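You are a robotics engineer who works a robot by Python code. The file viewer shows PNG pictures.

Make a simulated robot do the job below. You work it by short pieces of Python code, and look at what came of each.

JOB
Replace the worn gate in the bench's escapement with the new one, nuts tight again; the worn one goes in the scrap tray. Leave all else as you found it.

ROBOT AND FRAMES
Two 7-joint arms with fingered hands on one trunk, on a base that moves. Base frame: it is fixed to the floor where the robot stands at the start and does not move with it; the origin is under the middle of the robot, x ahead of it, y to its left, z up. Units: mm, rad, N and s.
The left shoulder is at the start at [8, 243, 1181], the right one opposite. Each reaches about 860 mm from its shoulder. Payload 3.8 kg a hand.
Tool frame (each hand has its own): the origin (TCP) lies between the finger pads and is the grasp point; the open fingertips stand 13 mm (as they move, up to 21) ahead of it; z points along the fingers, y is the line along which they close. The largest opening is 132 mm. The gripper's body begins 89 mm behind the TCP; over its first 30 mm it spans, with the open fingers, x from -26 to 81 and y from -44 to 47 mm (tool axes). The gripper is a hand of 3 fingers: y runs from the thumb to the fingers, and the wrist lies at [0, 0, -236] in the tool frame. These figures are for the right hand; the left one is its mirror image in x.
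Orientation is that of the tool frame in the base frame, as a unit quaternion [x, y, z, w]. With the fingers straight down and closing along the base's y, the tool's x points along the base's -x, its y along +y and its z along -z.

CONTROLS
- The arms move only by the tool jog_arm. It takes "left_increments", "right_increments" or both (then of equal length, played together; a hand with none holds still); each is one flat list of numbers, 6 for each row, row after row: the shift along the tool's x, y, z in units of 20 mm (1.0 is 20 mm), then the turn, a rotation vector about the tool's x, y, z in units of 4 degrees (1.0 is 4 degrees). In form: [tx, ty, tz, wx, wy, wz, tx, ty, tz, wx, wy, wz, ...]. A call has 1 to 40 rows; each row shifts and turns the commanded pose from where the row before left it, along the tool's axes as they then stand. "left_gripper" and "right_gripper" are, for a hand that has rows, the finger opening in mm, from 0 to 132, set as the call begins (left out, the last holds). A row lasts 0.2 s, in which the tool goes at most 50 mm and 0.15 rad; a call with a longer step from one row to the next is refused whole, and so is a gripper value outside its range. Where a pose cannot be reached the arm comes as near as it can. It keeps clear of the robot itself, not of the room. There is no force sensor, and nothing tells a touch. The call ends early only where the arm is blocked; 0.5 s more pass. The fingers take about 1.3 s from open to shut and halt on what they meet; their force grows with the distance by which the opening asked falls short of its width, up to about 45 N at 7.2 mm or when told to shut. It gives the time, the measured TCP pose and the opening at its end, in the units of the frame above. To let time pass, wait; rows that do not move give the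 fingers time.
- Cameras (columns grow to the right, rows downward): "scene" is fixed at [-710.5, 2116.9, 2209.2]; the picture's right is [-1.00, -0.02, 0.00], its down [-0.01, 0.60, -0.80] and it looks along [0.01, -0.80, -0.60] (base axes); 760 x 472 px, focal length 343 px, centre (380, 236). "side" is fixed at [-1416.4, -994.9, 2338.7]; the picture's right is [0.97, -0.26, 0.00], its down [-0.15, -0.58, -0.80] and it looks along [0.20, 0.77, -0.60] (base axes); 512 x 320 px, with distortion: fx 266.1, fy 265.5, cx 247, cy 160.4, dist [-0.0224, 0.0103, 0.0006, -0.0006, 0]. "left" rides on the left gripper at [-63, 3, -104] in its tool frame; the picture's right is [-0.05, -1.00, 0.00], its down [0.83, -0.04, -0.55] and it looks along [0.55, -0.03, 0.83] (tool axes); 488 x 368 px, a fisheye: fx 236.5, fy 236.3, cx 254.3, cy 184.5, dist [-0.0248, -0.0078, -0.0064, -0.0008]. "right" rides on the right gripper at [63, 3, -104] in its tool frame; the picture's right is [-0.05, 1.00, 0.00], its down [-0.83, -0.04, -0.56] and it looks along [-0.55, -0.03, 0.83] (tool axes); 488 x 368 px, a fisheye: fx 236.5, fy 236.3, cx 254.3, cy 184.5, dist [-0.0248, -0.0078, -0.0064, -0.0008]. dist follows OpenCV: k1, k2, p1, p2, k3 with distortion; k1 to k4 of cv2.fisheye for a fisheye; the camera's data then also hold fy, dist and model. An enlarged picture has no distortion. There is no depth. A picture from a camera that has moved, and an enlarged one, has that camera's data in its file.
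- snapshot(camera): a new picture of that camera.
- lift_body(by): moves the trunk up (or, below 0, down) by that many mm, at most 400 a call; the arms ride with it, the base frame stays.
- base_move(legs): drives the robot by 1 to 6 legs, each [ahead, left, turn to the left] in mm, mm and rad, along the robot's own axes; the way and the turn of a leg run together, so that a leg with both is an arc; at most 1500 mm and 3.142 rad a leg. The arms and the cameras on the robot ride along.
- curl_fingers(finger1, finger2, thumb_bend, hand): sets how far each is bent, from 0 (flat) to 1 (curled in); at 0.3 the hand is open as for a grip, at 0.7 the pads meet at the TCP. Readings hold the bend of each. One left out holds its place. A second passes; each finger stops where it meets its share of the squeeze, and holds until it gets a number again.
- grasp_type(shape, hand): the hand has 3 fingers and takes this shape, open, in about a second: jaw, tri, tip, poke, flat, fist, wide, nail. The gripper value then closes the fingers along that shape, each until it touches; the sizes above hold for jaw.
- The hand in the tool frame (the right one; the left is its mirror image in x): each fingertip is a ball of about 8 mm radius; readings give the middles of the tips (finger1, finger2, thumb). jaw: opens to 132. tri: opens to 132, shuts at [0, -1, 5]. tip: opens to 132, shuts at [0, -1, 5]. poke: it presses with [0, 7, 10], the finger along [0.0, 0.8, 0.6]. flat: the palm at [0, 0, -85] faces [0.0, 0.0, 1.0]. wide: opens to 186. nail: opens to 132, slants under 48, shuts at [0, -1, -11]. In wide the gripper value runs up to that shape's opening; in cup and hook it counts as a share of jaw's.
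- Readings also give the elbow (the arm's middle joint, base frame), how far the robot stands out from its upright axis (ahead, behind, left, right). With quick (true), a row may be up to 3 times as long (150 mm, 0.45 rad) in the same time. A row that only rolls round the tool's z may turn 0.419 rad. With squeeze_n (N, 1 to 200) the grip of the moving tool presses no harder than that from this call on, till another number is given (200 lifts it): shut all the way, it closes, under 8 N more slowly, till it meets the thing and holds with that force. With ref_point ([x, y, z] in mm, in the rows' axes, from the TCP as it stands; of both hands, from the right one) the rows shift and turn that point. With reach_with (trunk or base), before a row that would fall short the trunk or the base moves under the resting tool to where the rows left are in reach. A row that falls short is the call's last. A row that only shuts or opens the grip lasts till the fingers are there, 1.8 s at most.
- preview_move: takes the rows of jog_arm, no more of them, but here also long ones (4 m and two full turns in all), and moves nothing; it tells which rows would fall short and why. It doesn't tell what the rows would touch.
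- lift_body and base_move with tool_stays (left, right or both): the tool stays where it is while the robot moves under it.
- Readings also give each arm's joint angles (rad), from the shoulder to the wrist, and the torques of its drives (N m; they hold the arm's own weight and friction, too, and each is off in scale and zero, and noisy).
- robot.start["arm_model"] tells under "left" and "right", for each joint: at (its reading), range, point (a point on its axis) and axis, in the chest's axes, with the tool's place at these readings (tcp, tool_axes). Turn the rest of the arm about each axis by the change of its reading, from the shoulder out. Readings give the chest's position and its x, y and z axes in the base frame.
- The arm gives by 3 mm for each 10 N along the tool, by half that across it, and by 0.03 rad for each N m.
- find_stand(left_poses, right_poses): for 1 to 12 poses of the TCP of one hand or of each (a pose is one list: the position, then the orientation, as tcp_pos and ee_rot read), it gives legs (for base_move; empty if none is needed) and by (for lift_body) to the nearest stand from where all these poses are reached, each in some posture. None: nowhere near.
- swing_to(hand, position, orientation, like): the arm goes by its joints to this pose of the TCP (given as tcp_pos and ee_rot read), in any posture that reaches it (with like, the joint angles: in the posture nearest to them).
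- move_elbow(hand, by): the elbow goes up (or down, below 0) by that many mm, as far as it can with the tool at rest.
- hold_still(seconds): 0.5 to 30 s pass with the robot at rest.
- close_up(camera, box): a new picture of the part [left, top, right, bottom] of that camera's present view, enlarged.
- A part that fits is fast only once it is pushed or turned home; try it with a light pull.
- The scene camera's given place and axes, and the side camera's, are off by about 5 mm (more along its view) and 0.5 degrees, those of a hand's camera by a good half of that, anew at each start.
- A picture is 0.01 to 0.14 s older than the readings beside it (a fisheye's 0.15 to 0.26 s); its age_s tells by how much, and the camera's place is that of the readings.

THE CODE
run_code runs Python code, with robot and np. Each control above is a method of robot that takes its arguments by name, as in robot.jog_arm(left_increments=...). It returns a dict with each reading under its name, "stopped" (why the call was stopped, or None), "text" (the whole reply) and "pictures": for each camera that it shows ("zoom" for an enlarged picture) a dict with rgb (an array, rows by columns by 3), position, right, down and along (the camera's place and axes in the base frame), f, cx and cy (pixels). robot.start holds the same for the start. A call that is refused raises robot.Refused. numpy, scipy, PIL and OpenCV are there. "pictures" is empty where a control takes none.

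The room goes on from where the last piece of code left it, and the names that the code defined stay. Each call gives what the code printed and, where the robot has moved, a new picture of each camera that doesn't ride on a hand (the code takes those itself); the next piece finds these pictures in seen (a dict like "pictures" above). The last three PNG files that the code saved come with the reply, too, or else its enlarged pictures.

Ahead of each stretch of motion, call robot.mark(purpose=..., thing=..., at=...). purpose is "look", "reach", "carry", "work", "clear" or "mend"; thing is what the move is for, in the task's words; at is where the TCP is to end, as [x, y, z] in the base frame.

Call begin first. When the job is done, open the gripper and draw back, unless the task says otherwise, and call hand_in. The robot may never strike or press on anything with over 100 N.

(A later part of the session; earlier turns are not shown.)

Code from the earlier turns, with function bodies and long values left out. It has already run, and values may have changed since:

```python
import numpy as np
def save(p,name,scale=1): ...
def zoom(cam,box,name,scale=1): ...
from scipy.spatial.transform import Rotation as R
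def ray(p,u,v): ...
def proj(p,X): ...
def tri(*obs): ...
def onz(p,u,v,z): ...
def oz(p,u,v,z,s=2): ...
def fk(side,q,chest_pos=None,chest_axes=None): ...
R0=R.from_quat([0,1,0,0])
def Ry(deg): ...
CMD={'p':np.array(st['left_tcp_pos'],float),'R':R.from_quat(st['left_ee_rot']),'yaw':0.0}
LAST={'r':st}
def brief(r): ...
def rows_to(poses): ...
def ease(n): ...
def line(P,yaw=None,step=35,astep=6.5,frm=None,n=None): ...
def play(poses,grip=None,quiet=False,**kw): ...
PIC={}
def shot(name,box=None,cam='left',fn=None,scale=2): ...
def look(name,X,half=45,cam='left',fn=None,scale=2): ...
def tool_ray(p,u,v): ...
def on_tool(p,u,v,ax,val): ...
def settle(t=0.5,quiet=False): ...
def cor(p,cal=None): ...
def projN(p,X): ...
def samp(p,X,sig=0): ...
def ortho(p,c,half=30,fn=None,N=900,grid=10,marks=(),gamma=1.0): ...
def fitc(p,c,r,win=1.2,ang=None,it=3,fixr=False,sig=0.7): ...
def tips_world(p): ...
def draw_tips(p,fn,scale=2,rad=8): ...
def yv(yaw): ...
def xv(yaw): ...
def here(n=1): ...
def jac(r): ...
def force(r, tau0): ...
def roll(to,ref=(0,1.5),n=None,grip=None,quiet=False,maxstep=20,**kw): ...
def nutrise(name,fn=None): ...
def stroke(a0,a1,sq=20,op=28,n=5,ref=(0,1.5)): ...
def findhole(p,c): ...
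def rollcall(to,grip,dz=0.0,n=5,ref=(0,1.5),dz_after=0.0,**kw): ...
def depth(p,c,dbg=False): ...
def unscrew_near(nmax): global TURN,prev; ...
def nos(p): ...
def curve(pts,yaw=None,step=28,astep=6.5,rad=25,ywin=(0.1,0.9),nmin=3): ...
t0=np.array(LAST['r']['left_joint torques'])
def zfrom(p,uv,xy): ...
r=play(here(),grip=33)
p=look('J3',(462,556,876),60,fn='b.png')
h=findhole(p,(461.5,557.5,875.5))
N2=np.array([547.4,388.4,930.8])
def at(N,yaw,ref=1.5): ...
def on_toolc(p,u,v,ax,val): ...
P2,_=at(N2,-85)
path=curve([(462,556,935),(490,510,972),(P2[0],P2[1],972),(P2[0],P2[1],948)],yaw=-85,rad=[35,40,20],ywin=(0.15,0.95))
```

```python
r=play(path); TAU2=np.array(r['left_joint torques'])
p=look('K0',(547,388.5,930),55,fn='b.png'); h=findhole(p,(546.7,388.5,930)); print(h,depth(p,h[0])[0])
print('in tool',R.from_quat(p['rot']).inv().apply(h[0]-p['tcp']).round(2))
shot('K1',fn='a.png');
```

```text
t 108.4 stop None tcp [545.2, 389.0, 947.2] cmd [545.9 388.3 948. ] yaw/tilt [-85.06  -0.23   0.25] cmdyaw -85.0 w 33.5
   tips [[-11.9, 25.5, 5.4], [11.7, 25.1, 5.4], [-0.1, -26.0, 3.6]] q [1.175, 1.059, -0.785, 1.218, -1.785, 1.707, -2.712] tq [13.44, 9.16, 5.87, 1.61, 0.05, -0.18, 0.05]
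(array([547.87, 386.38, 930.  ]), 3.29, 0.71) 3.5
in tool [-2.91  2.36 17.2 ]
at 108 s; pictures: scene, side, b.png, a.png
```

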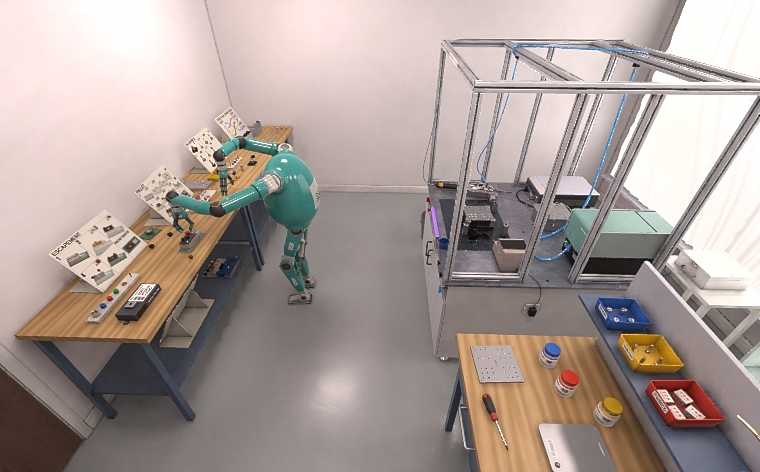

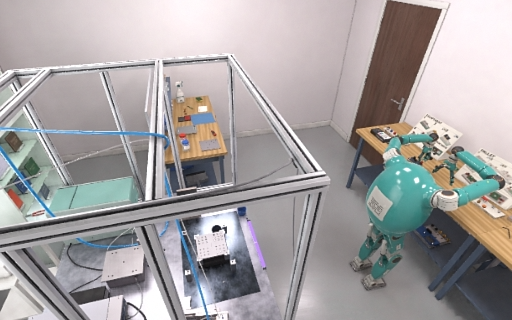

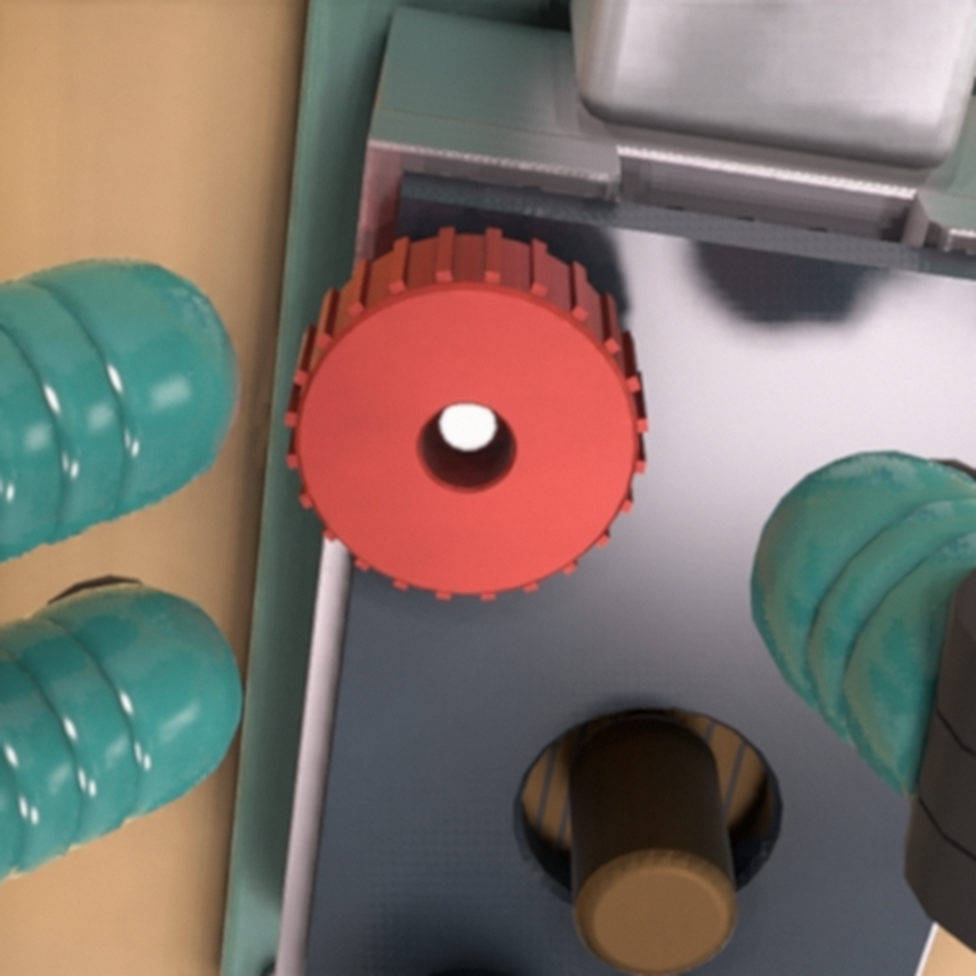

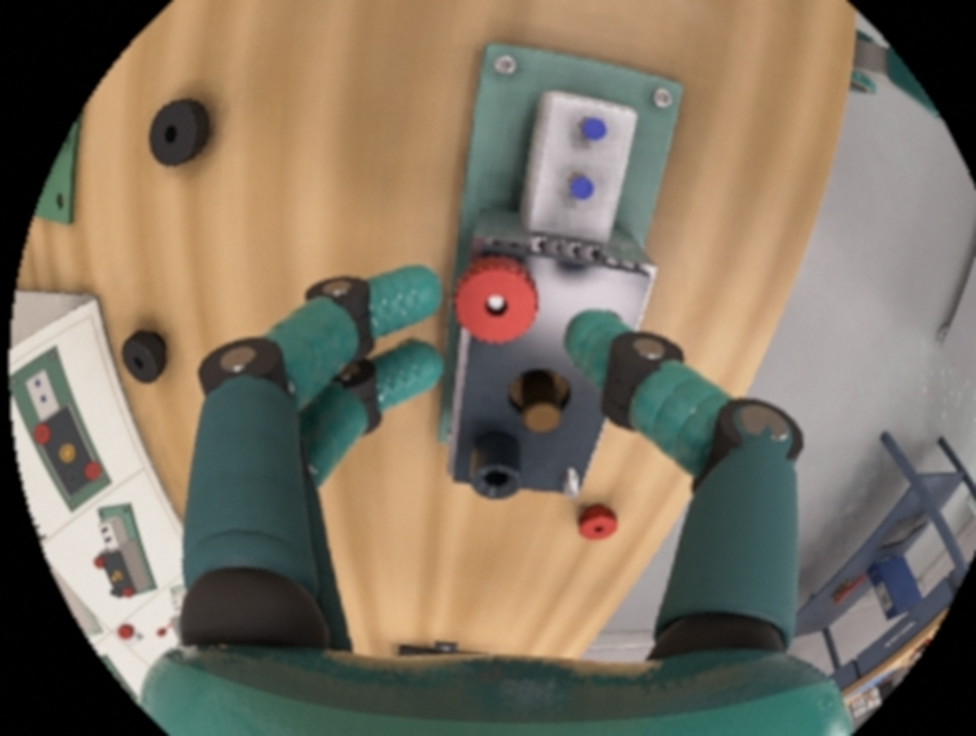

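```python
def intool(p,X): return R.from_quat(p['rot']).inv().apply(np.array(X)-p['tcp']).round(2)
for nm,z in(('E1',930),('E2',930.2),('G0',930.7),('G2',931.1),('H_1064',933),('I0',940),('J2',876),('J3',875.5)):
    q=PIC[nm]; c=q['tcp']+R.from_quat(q['rot']).apply([0,1.7,0]); c[2]=q['tcp'][2]; h=findhole(q,c); rim=fitc(q,h[0],11.6,win=0.35,ang=np.r_[60:121:3,240:301:3]+90+np.degrees((R.from_quat(q['rot'])*R0.inv()).as_rotvec()[2]))
    print(nm,intool(q,h[0]),h[1],rim[1:])
N2=np.array([548.0,386.4,931.0])
r=play(line(at(N2,-85)[0],n=3))
p=look('K2',(548,386.4,930),55,fn='b.png'); h=findhole(p,(548,386.4,p['tcp'][2])); print(h,intool(p,h[0]),depth(p,h[0])[0])
```

```text
E1 [0.47 1.52 0.  ] 3.39 (11.56, 0.88)
E2 [1.33 1.06 0.01] 3.42 (11.68, 0.88)
G0 [ 3.08  0.35 -0.01] 3.43 (11.67, 0.83)
G2 [ 0.82  1.37 -0.01] 3.37 (11.46, 0.83)
H_1064 [-0.49  1.56 -0.  ] 3.39 (11.52, 0.86)
I0 [-0.09  2.26  0.  ] 3.4 (11.54, 0.69)
J2 [-0.47  1.74 -0.01] 3.4 (11.98, 0.76)
J3 [ 2.63  2.49 -0.01] 3.43 (11.7, 0.81)
t 109.5 stop None tcp [544.8, 385.4, 930.6] cmd [546.5 386.3 931. ] yaw/tilt [-84.89  -0.15   0.17] cmdyaw -85.0 w 33.5
   tips [[-11.9, 25.5, 5.4], [11.7, 25.1, 5.4], [-0.1, -26.0, 3.6]] q [1.152, 1.047, -0.794, 1.218, -1.794, 1.674, -2.707] tq [13.48, 8.89, 5.82, 1.6, -0.02, -0.18, -0.03]
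(array([548.09, 385.4 , 930.6 ]), 3.38, 0.79) [-0.29  3.28  0.01] 3.61
at 109 s; pictures: scene, side, b.png
```

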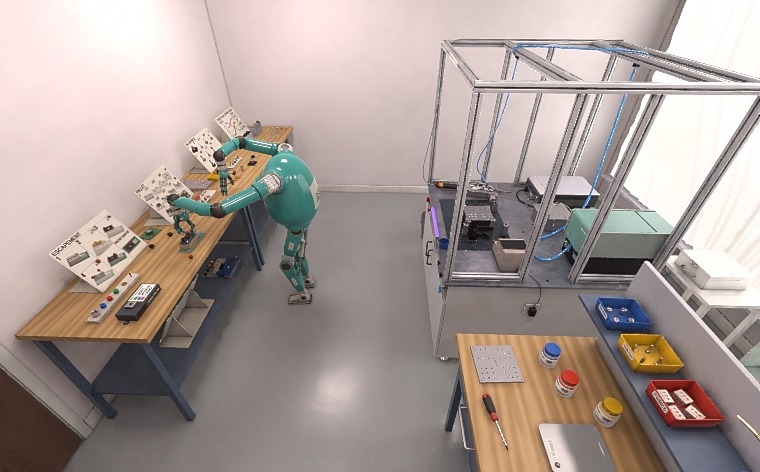

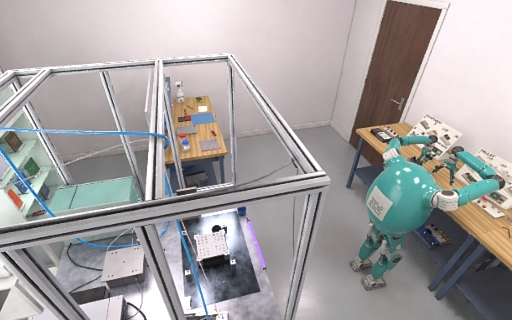

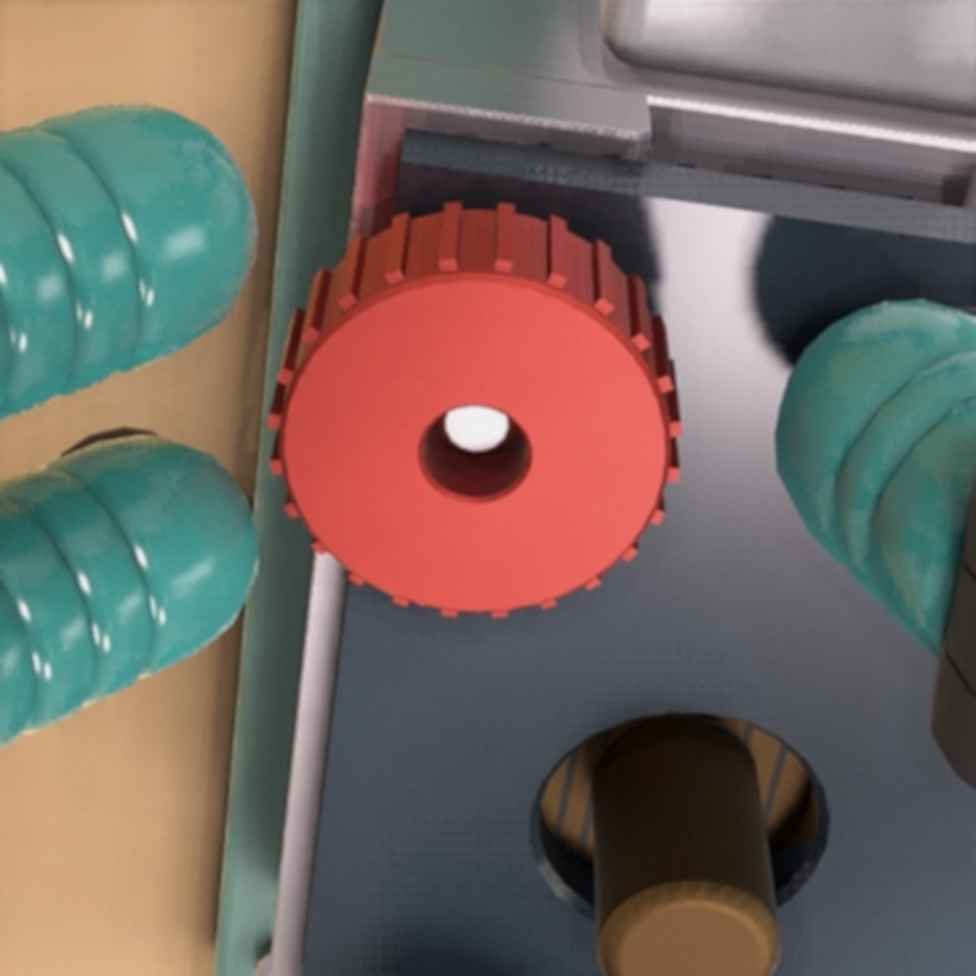

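```python
ps_=[p for k,p in PIC.items() if 'rot' in p and p['position'][2]<1500]
seen_=set(); Pl=[];Rl=[]
for p in ps_:
    key=tuple(p['position'])
    if key in seen_: continue
    seen_.add(key); Rm=R.from_quat(p['rot'])
    Pl.append(Rm.inv().apply(p['position']-p['tcp'])); Rl.append(Rm.inv()*R.from_matrix(np.array([p['right'],p['down'],p['along']]).T))
CP=np.mean(Pl,0); CR=R.concatenate(Rl).mean(); print(len(Pl),CP,np.std(Pl,0),CR.as_matrix().T)
def place(p,P=(0,0,0),yaw=0.0):
    # the picture as if the tool stood exactly at P with that yaw
    q=dict(p); Rm=Ry(yaw); q['position']=np.array(P,float)+Rm.apply(CP); M=(Rm*CR).as_matrix()
    q['right'],q['down'],q['along']=M[:,0],M[:,1],M[:,2]; q['rot']=Rm.as_quat(); q['tcp']=np.array(P,float); return q
for nm in('D1','E1','E2','G0','G2','H_1064','H_1474','I0','J0','J2','J3','K2'):
    q=place(PIC[nm]); h=findhole(q,(0,1.7,0)); print(nm,h)
```

```text
32 [ -62.812    2.849 -103.445] [0.907 0.766 0.752] [[-0.052 -0.999  0.   ]
 [ 0.831 -0.044 -0.555]
 [ 0.555 -0.029  0.832]]
D1 (array([0.  , 1.43, 0.  ]), 3.36, 0.93)
E1 (array([-0.52,  1.97,  0.  ]), 3.38, 0.94)
E2 (array([-0.49,  1.87,  0.  ]), 3.38, 0.98)
G0 (array([-1.05,  1.04,  0.  ]), 3.39, 0.97)
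G2 (array([-0.04,  1.87,  0.  ]), 3.4, 0.99)
H_1064 (array([-0.45,  1.71,  0.  ]), 3.4, 1.0)
H_1474 (array([-0.95,  1.3 ,  0.  ]), 3.39, 1.0)
I0 (array([-0.27,  2.17,  0.  ]), 3.39, 1.0)
J0 (array([-0.34,  2.19,  0.  ]), 3.38, 1.0)
J2 (array([-0.55,  1.59,  0.  ]), 3.37, 0.97)
J3 (array([-1.4 ,  1.77,  0.  ]), 3.43, 1.0)
K2 (array([-0.79,  2.37,  0.  ]), 3.37, 0.78)
at 109 s; pictures: none, as the robot has not moved
```

```python
robot.mark(purpose='work',thing='far nut: unscrew',at=[547,386,936])
r=rollcall(225,0,dz=0.5,n=18,squeeze_n=45); TURN2=310
brief(r); print('F',force(r,TAU2))
p=look('L0',(548,386.4,930),55,fn='b.png'); print(findhole(place(p),(-0.4,1.9,0)),depth(p,(548,386,931)))
shot('L0w',fn='a.png');
```

```text
t 114.7 stop None tcp [544.8, 387.0, 928.3] cmd [546.9 387.5 931.5] yaw/tilt [-134.82   -0.15   -0.06] cmdyaw 225 w 18.5
   tips [[-11.8, 13.9, 3.9], [11.5, 17.1, 3.5], [-0.1, -15.2, 3.5]] q [1.04, 0.927, -0.494, 1.204, -2.021, 1.827, 2.641] tq [15.59, 8.78, 6.33, 3.4, -0.29, -0.93, 0.05]
F [3.5 0.2 1.6]
(array([-2.08,  2.57,  0.  ]), 3.21, 0.78) (3.97, (array([546.97, 385.76, 931.  ]), 3.17, 0.8))
at 115 s; pictures: scene, side, b.png, a.png
```

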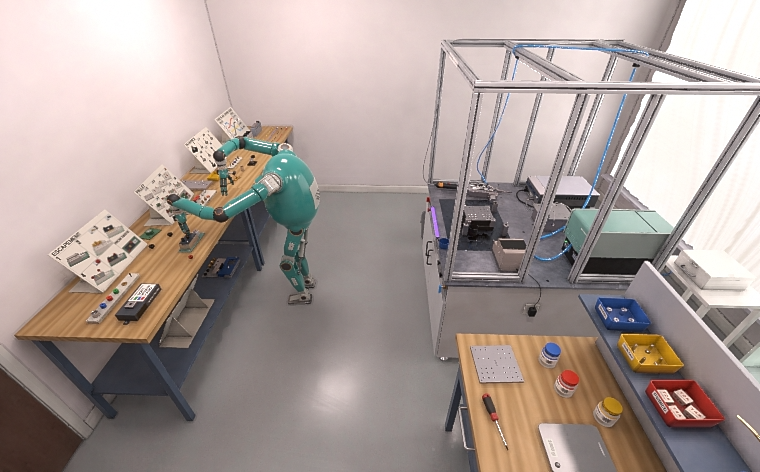

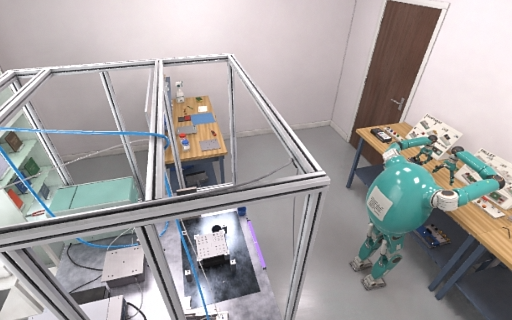

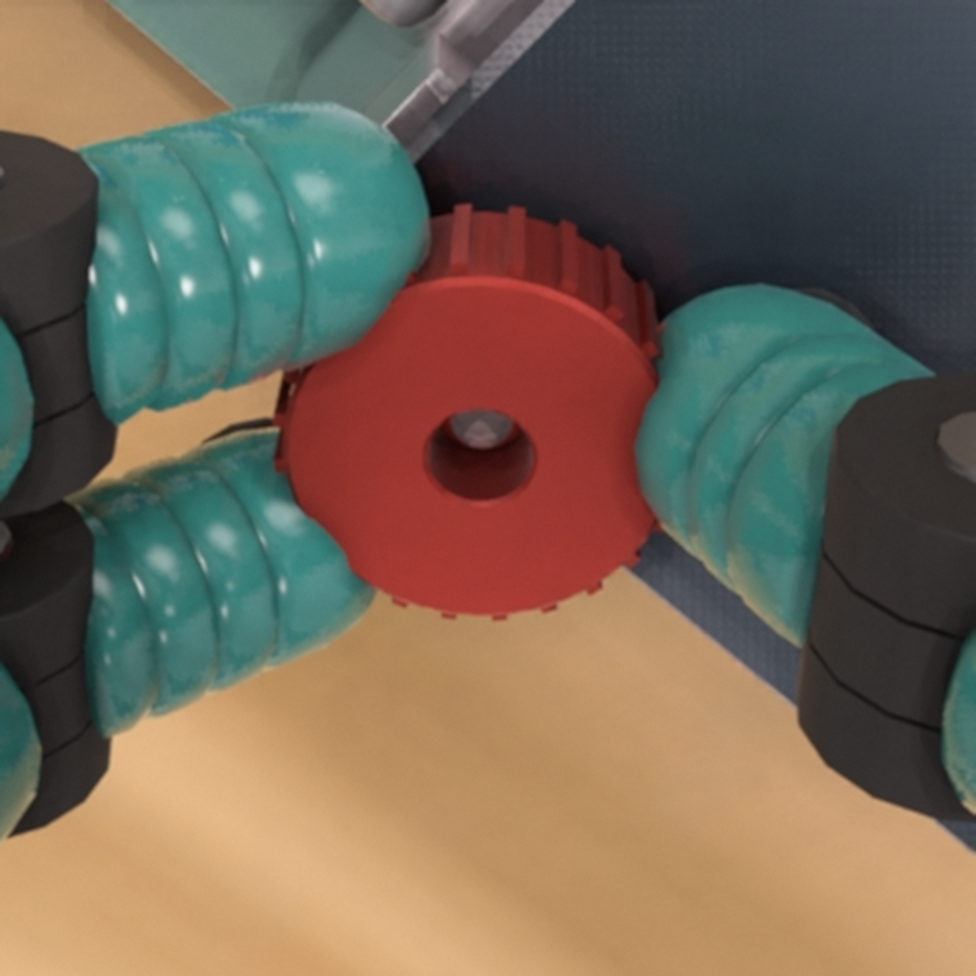

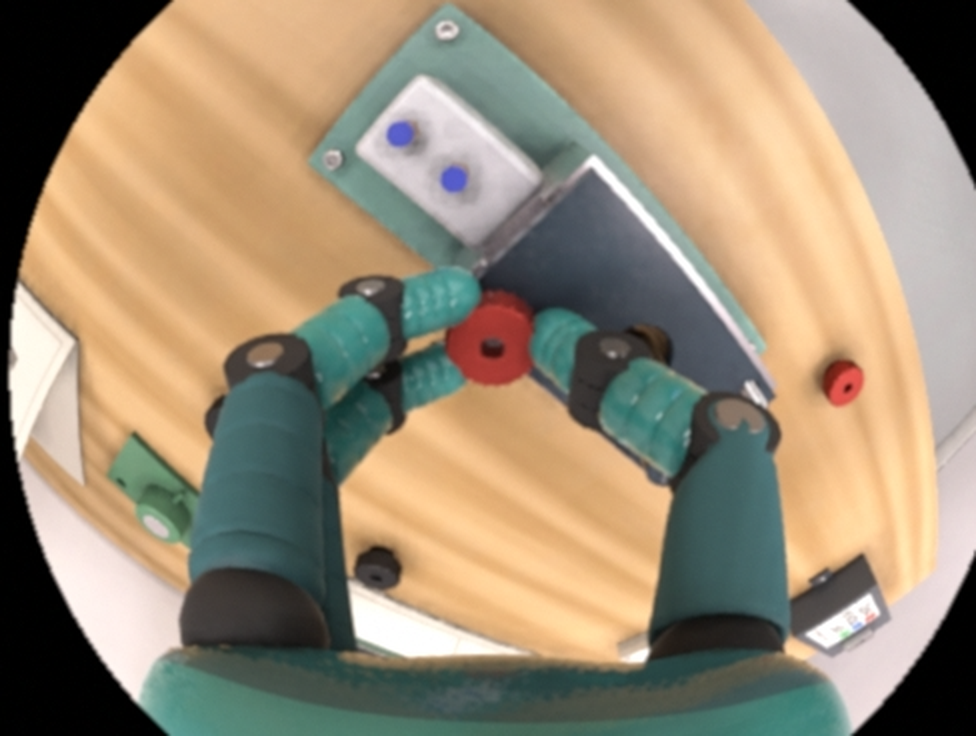

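```python
for k in range(4):
    r0=rollcall(-85,28,n=17,dz=0); tt=np.array(r0['left_joint torques'])
    r1=rollcall(225,0,dz=0.9 if k<3 else 2.4,n=18,squeeze_n=20); TURN2+=310
    p=look('L_%d'%TURN2,(547.5,386.4,932),55,fn='b.png')
    print(TURN2,r1['time_s'],r0['left_tcp_pos'],r1['left_tcp_pos'],CMD['p'].round(1),r1['left_width'],r1['left_joint torques'],findhole(place(p),(-0.8,1.9,0)),depth(p,(547.5,386,930+TURN2/360))[0])
```

```text
620 124.0 [545.7, 386.0, 931.9] [545.7, 387.4, 930.4] [546.9 387.5 932.4] 17.4 [14.04, 8.66, 5.54, 3.26, 0.22, -0.61, 0.07] (array([-1.57,  1.78,  0.  ]), 3.19, 0.73) 4.82
930 133.8 [546.3, 385.4, 931.6] [546.6, 387.5, 932.5] [546.9 387.5 933.3] 17.1 [13.04, 7.43, 5.12, 3.26, 0.57, 0.36, 0.05] (array([-0.82,  1.55,  0.  ]), 3.19, 0.87) 5.53
1240 143.2 [546.0, 386.2, 933.0] [546.4, 388.3, 933.0] [546.9 387.5 934.2] 17.3 [13.71, 8.29, 5.1, 2.4, 0.02, 0.09, 0.06] (array([-0.86,  1.45,  0.  ]), 3.18, 0.77) 6.32
1550 152.6 [546.0, 385.9, 934.5] [545.7, 387.8, 934.4] [546.9 387.5 936.6] 17.5 [13.71, 9.5, 5.47, 2.84, 0.1, 0.01, 0.04] (array([-0.7 ,  1.32,  0.  ]), 3.17, 0.77) 7.54
at 153 s; pictures: scene, side, b.png
```

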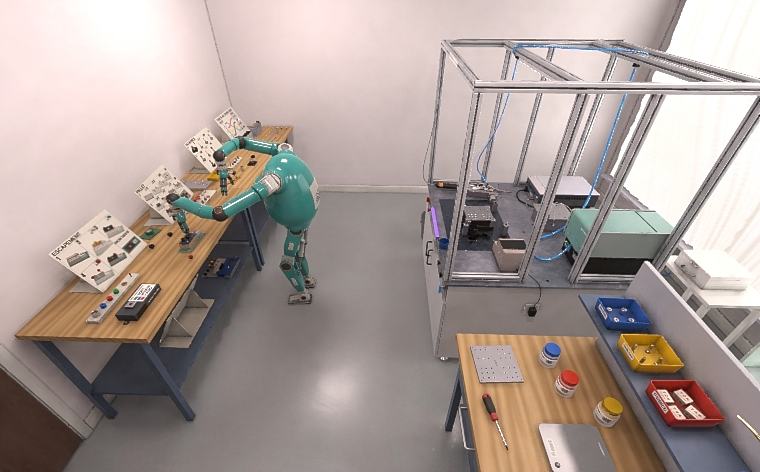

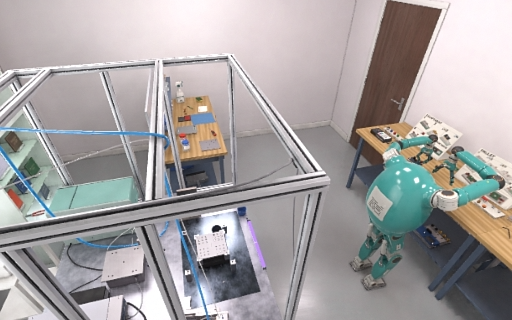

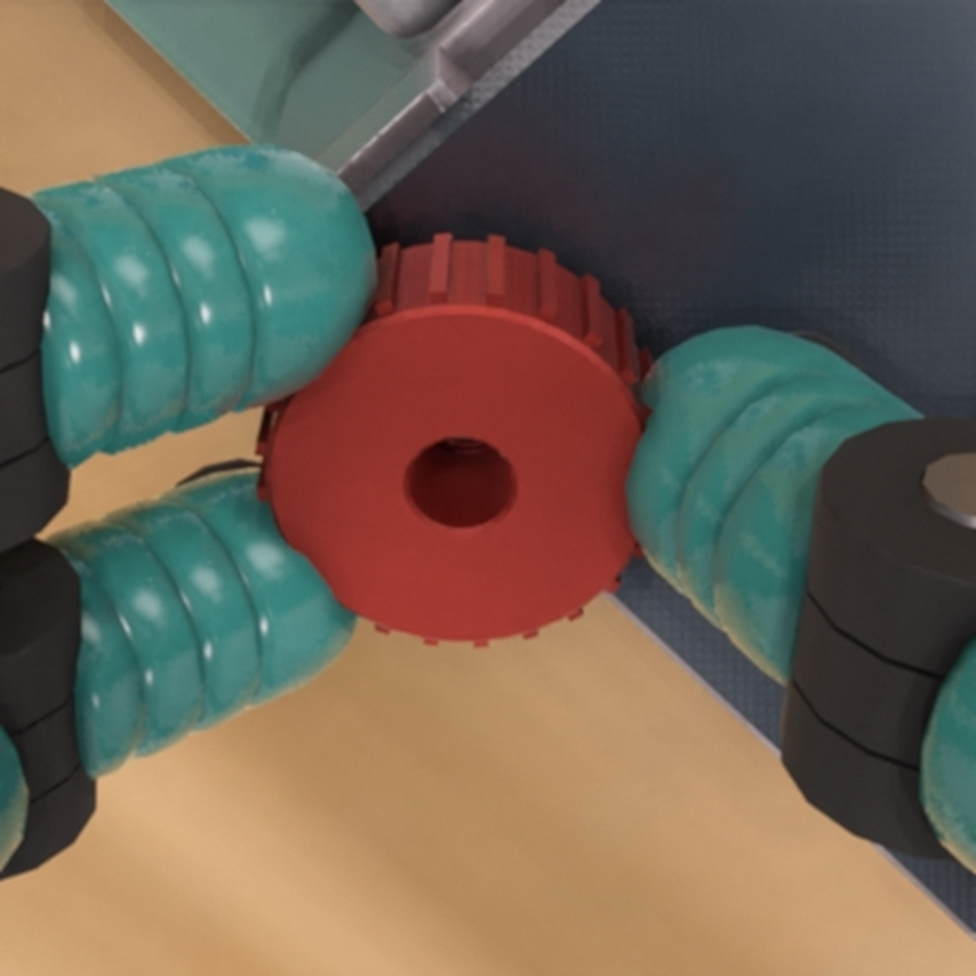

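```python
t0=np.array(LAST['r']['left_joint torques'])
r=play(line(CMD['p']+[0,0,2.5],n=1)); print('F',force(r,t0))
p=look('L9',(547.5,386.4,934),55,fn='b.png'); print(findhole(place(p),(-0.8,1.5,0)),depth(p,(547.5,386,936))[0])
look('S8',(547,387,935),14,cam='scene',fn='a.png');
```

```text
t 153.0 stop None tcp [546.2, 386.7, 938.3] cmd [546.9 387.5 939.1] yaw/tilt [-135.18   -0.19   -0.17] cmdyaw 225.0 w 17.5
   tips [[-11.8, 14.5, 3.9], [11.8, 16.2, 5.7], [-0.1, -17.1, 3.5]] q [1.066, 0.942, -0.527, 1.197, -1.99, 1.822, 2.642] tq [14.17, 9.38, 5.28, 2.64, 0.06, -0.04, -0.03]
F [ 0.3  0.1 -0.2]
(array([-0.72,  1.28,  0.  ]), 3.16, 0.82) 8.01
at 153 s; pictures: scene, side, b.png, a.png
```

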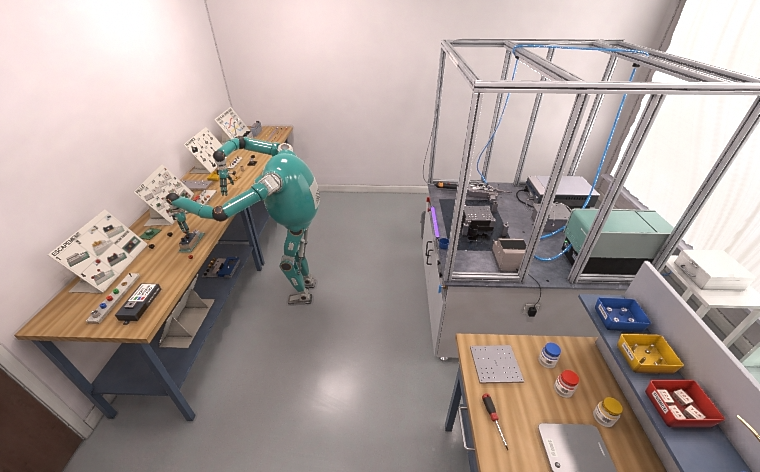

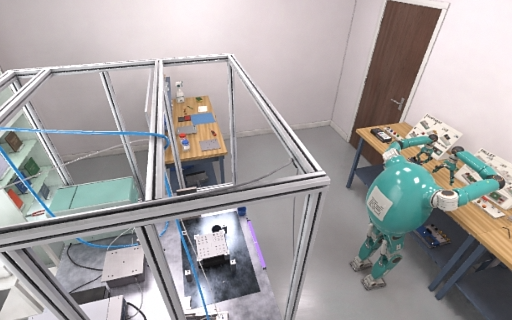

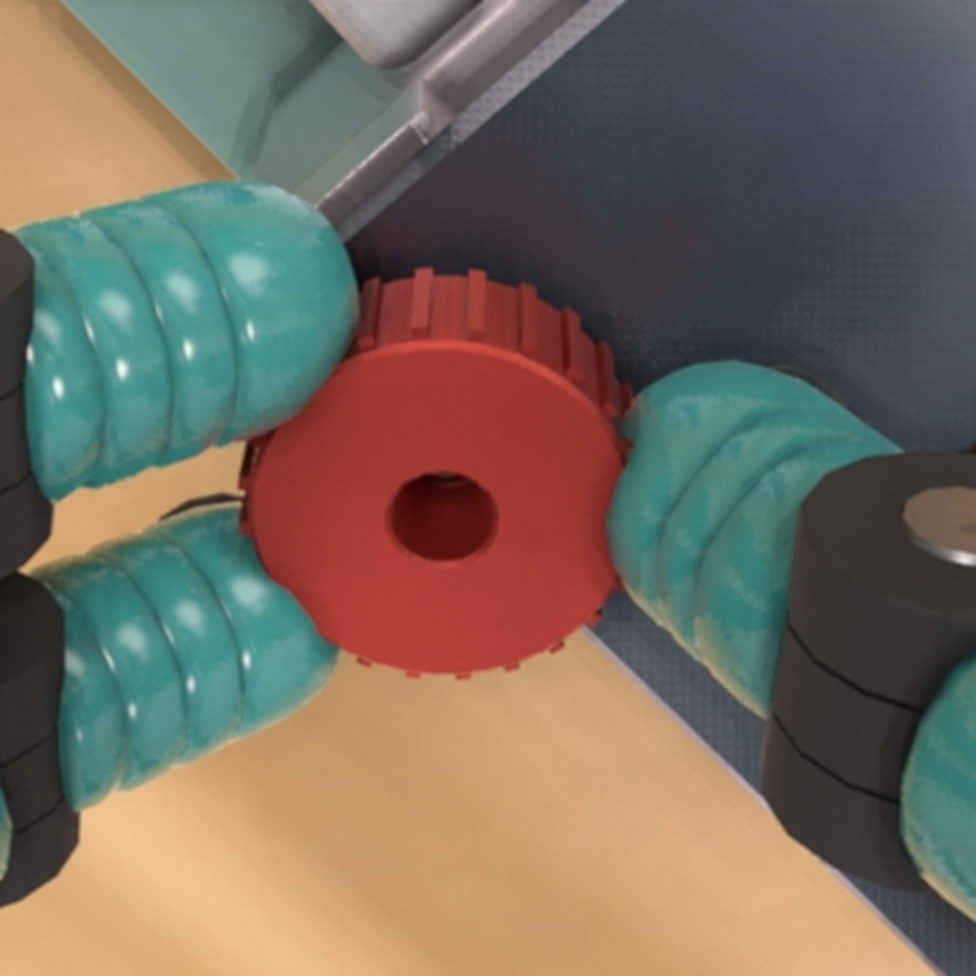

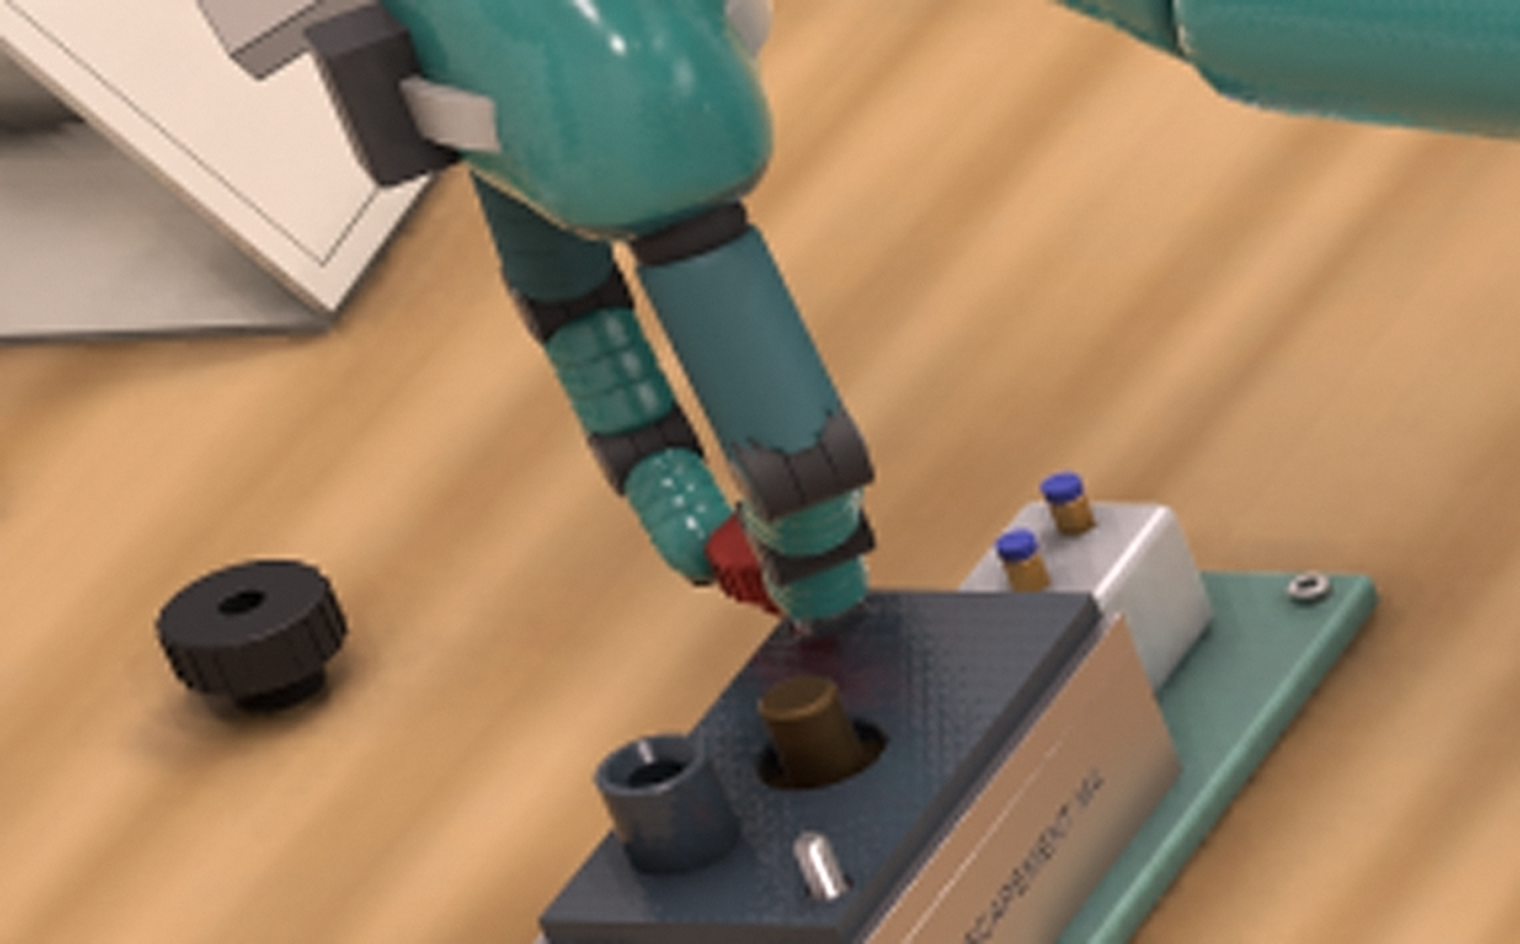

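```python
robot.mark(purpose='carry',thing='far nut to the bench',at=[556,265,876])
path=curve([(546.9,387.5,962),(556,265,945),(556,265,876)],yaw=90,rad=[14,45],ywin=(0.12,0.92))
print(len(path)); print(robot.preview_move(left_increments=rows_to(path))['text'])
r=play(path); t0=np.array(r['left_joint torques'])
look('S9',(556,265,876),14,cam='scene',fn='a.png'); p=look('M0',(556,265,876),70,fn='b.png')
```

```text
26
every row is in reach
left fingertips at the last pose, as now bent (base frame): [[540.0, 277.0, 871.0], [539.0, 253.0, 870.0], [572.0, 265.0, 871.0]]
t 158.7 stop None tcp [554.0, 263.8, 876.0] cmd [556. 265. 876.] yaw/tilt [90.08 -0.   -0.16] cmdyaw 90.0 w 17.6
   tips [[-11.8, 14.5, 3.9], [11.8, 16.2, 5.7], [-0.1, -17.1, 3.5]] q [1.171, 0.824, -0.89, 1.237, -1.871, 1.613, 0.572] tq [13.8, 6.27, 5.22, 1.61, -0.03, -0.14, -0.02]
at 159 s; pictures: scene, side, a.png, b.png
```

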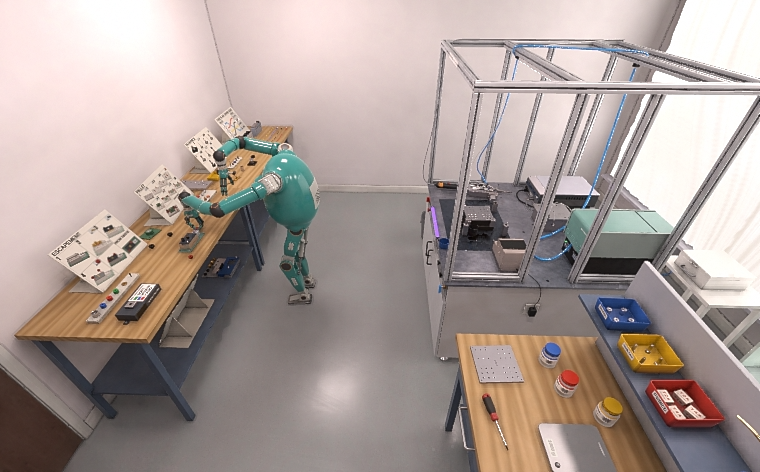

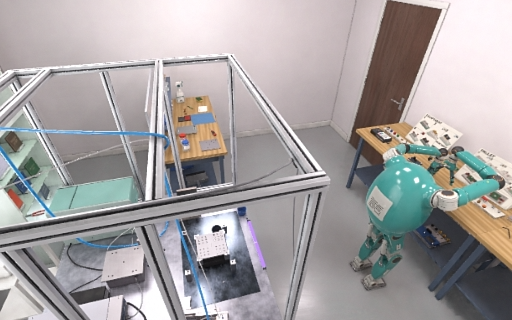

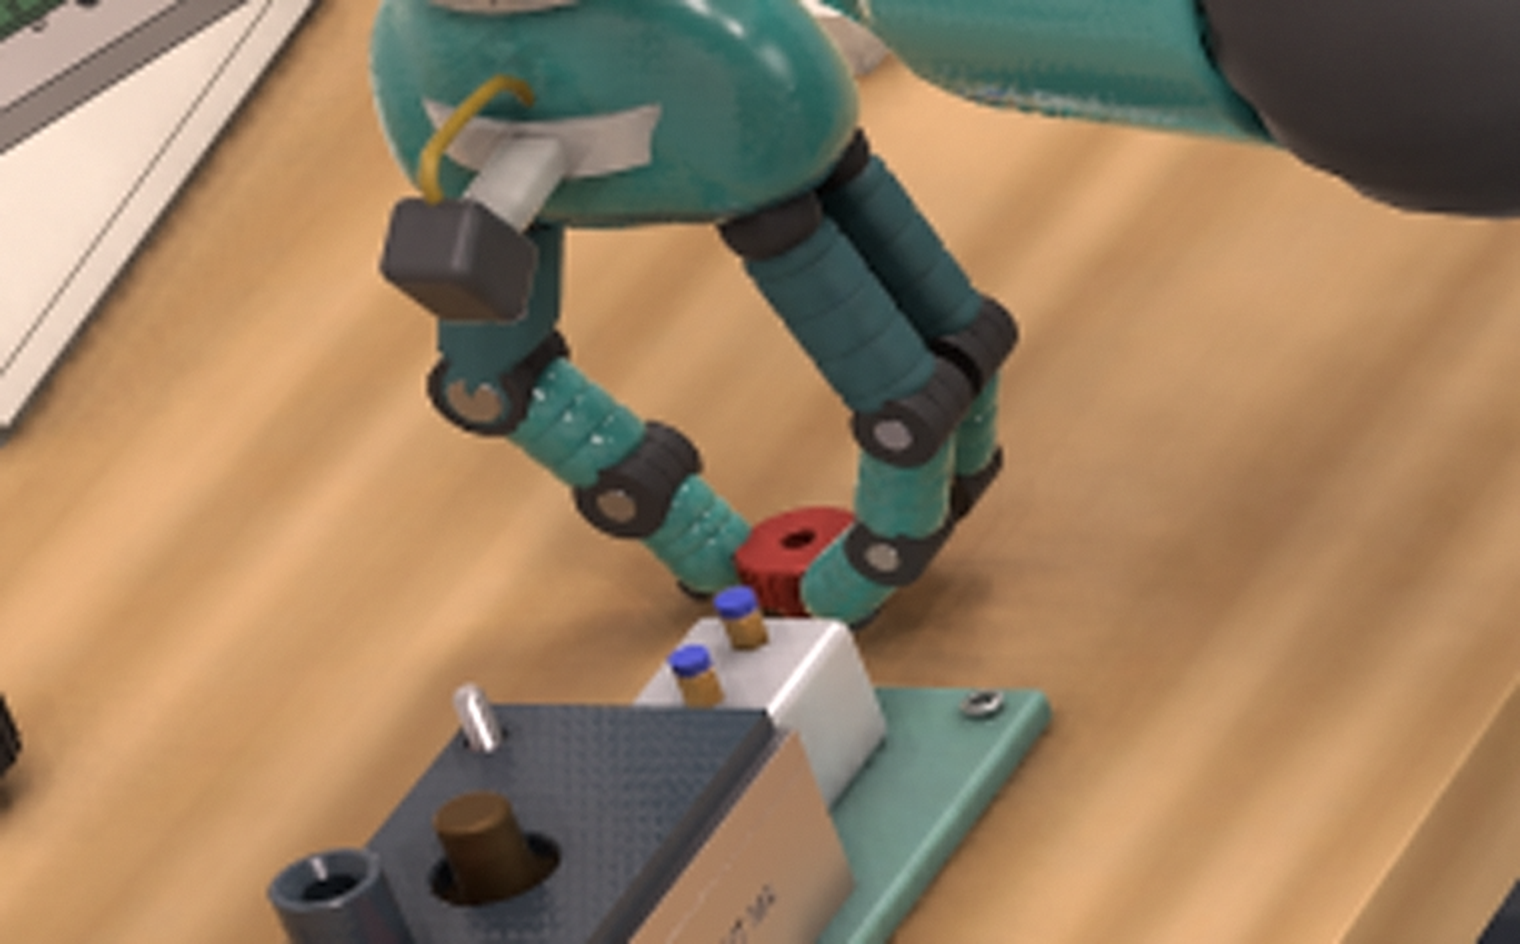

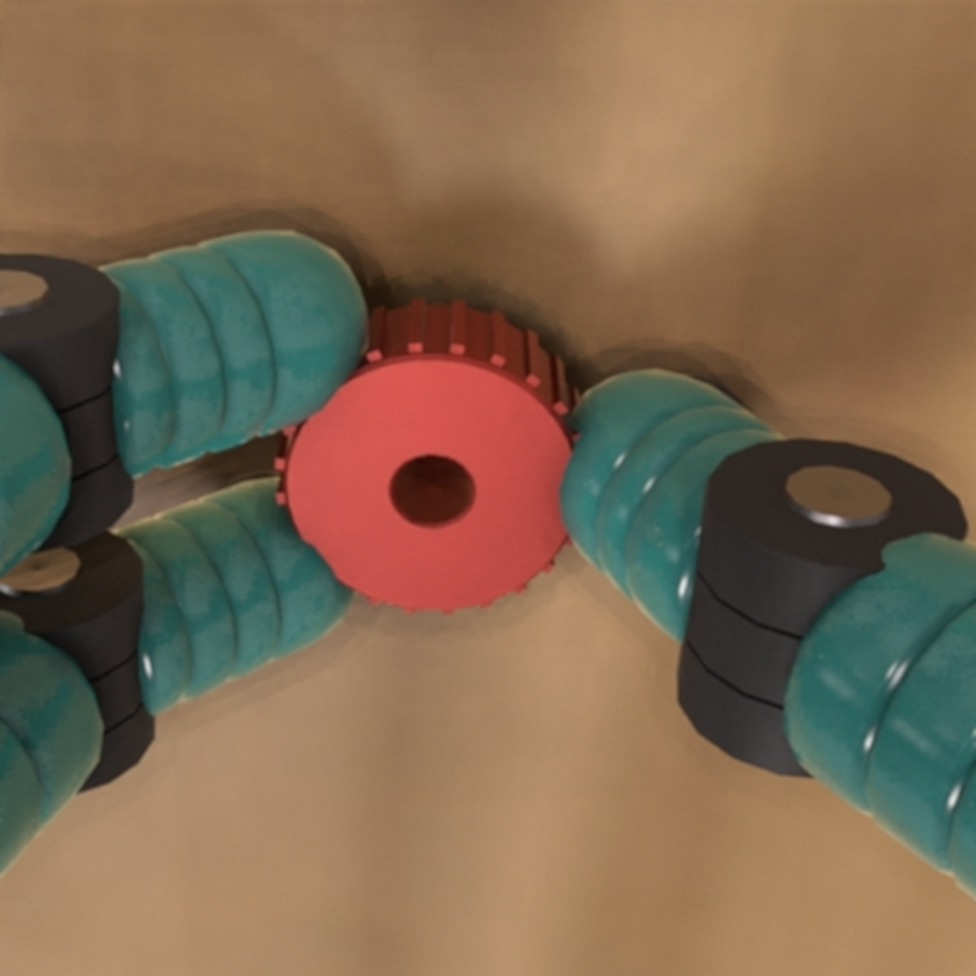

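```python
robot.mark(purpose='clear',thing='far nut',at=[556,265,930])
r=play(here(),grip=30); print('F',force(r,t0))
p=look('M1',(556,265,876),60); h=findhole(place(p,CMD['p'],CMD['yaw']),CMD['p']+1.7*yv(90)); print(h)
NUT2=dict(cmd=CMD['p']+1.5*yv(CMD['yaw']),seen=h[0])
BOSS=np.array([539.0,458.1,932.5])
robot.mark(purpose='reach',thing='cover, by its boss',at=[537,458,932])
PB=at(BOSS,-80,2.1)[0]
path=curve([(556,265,965),(PB[0],PB[1],985),(PB[0],PB[1],955)],yaw=-80,rad=[50,30],ywin=(0.15,0.97))
print(len(path),robot.preview_move(left_increments=rows_to(path))['text'])
r=play(path)
p=look('N0',(530,435,920),105,fn='a.png'); q=place(p,CMD['p'],CMD['yaw'])
p2=look('N1',(539,458,933),50,fn='b.png'); q2=place(p2,CMD['p'],CMD['yaw'])
print('boss',fitc(q2,(539,458,933.5),9.9,win=2))
ortho(q,(527,430,914.5),65,'c.png',gamma=0.7);
```

```text
t 159.8 stop None tcp [554.6, 264.5, 875.4] cmd [556. 265. 876.] yaw/tilt [90.08 -0.   -0.16] cmdyaw 90.0 w 31.2
   tips [[-11.2, 22.8, 4.9], [12.3, 23.0, 5.4], [0.4, -24.0, 4.2]] q [1.171, 0.824, -0.89, 1.239, -1.871, 1.611, 0.572] tq [14.84, 7.67, 5.69, 1.89, 0.0, -0.06, 0.0]
F [-0.4  0.2  2.3]
(array([554.85, 263.55, 876.  ]), 3.42, 0.91)
32 every row is in reach
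left fingertips at the last pose, as now bent (base frame): [[561.0, 450.0, 949.0], [557.0, 473.0, 949.0], [512.0, 454.0, 950.0]]
t 166.5 stop None tcp [536.9, 457.5, 953.6] cmd [536.9 457.7 955. ] yaw/tilt [-80.18  -0.1   -0.24] cmdyaw -80.0 w 31.2
   tips [[-11.2, 22.8, 4.9], [12.3, 23.0, 5.4], [0.4, -24.0, 4.2]] q [1.211, 1.176, -0.913, 1.107, -1.665, 1.632, -2.8] tq [12.91, 8.85, 5.52, 0.99, 0.01, -0.13, 0.05]
boss (array([539.95, 458.72, 933.5 ]), 8.72, 0.36)
at 167 s; pictures: scene, side, a.png, b.png, c.png
```

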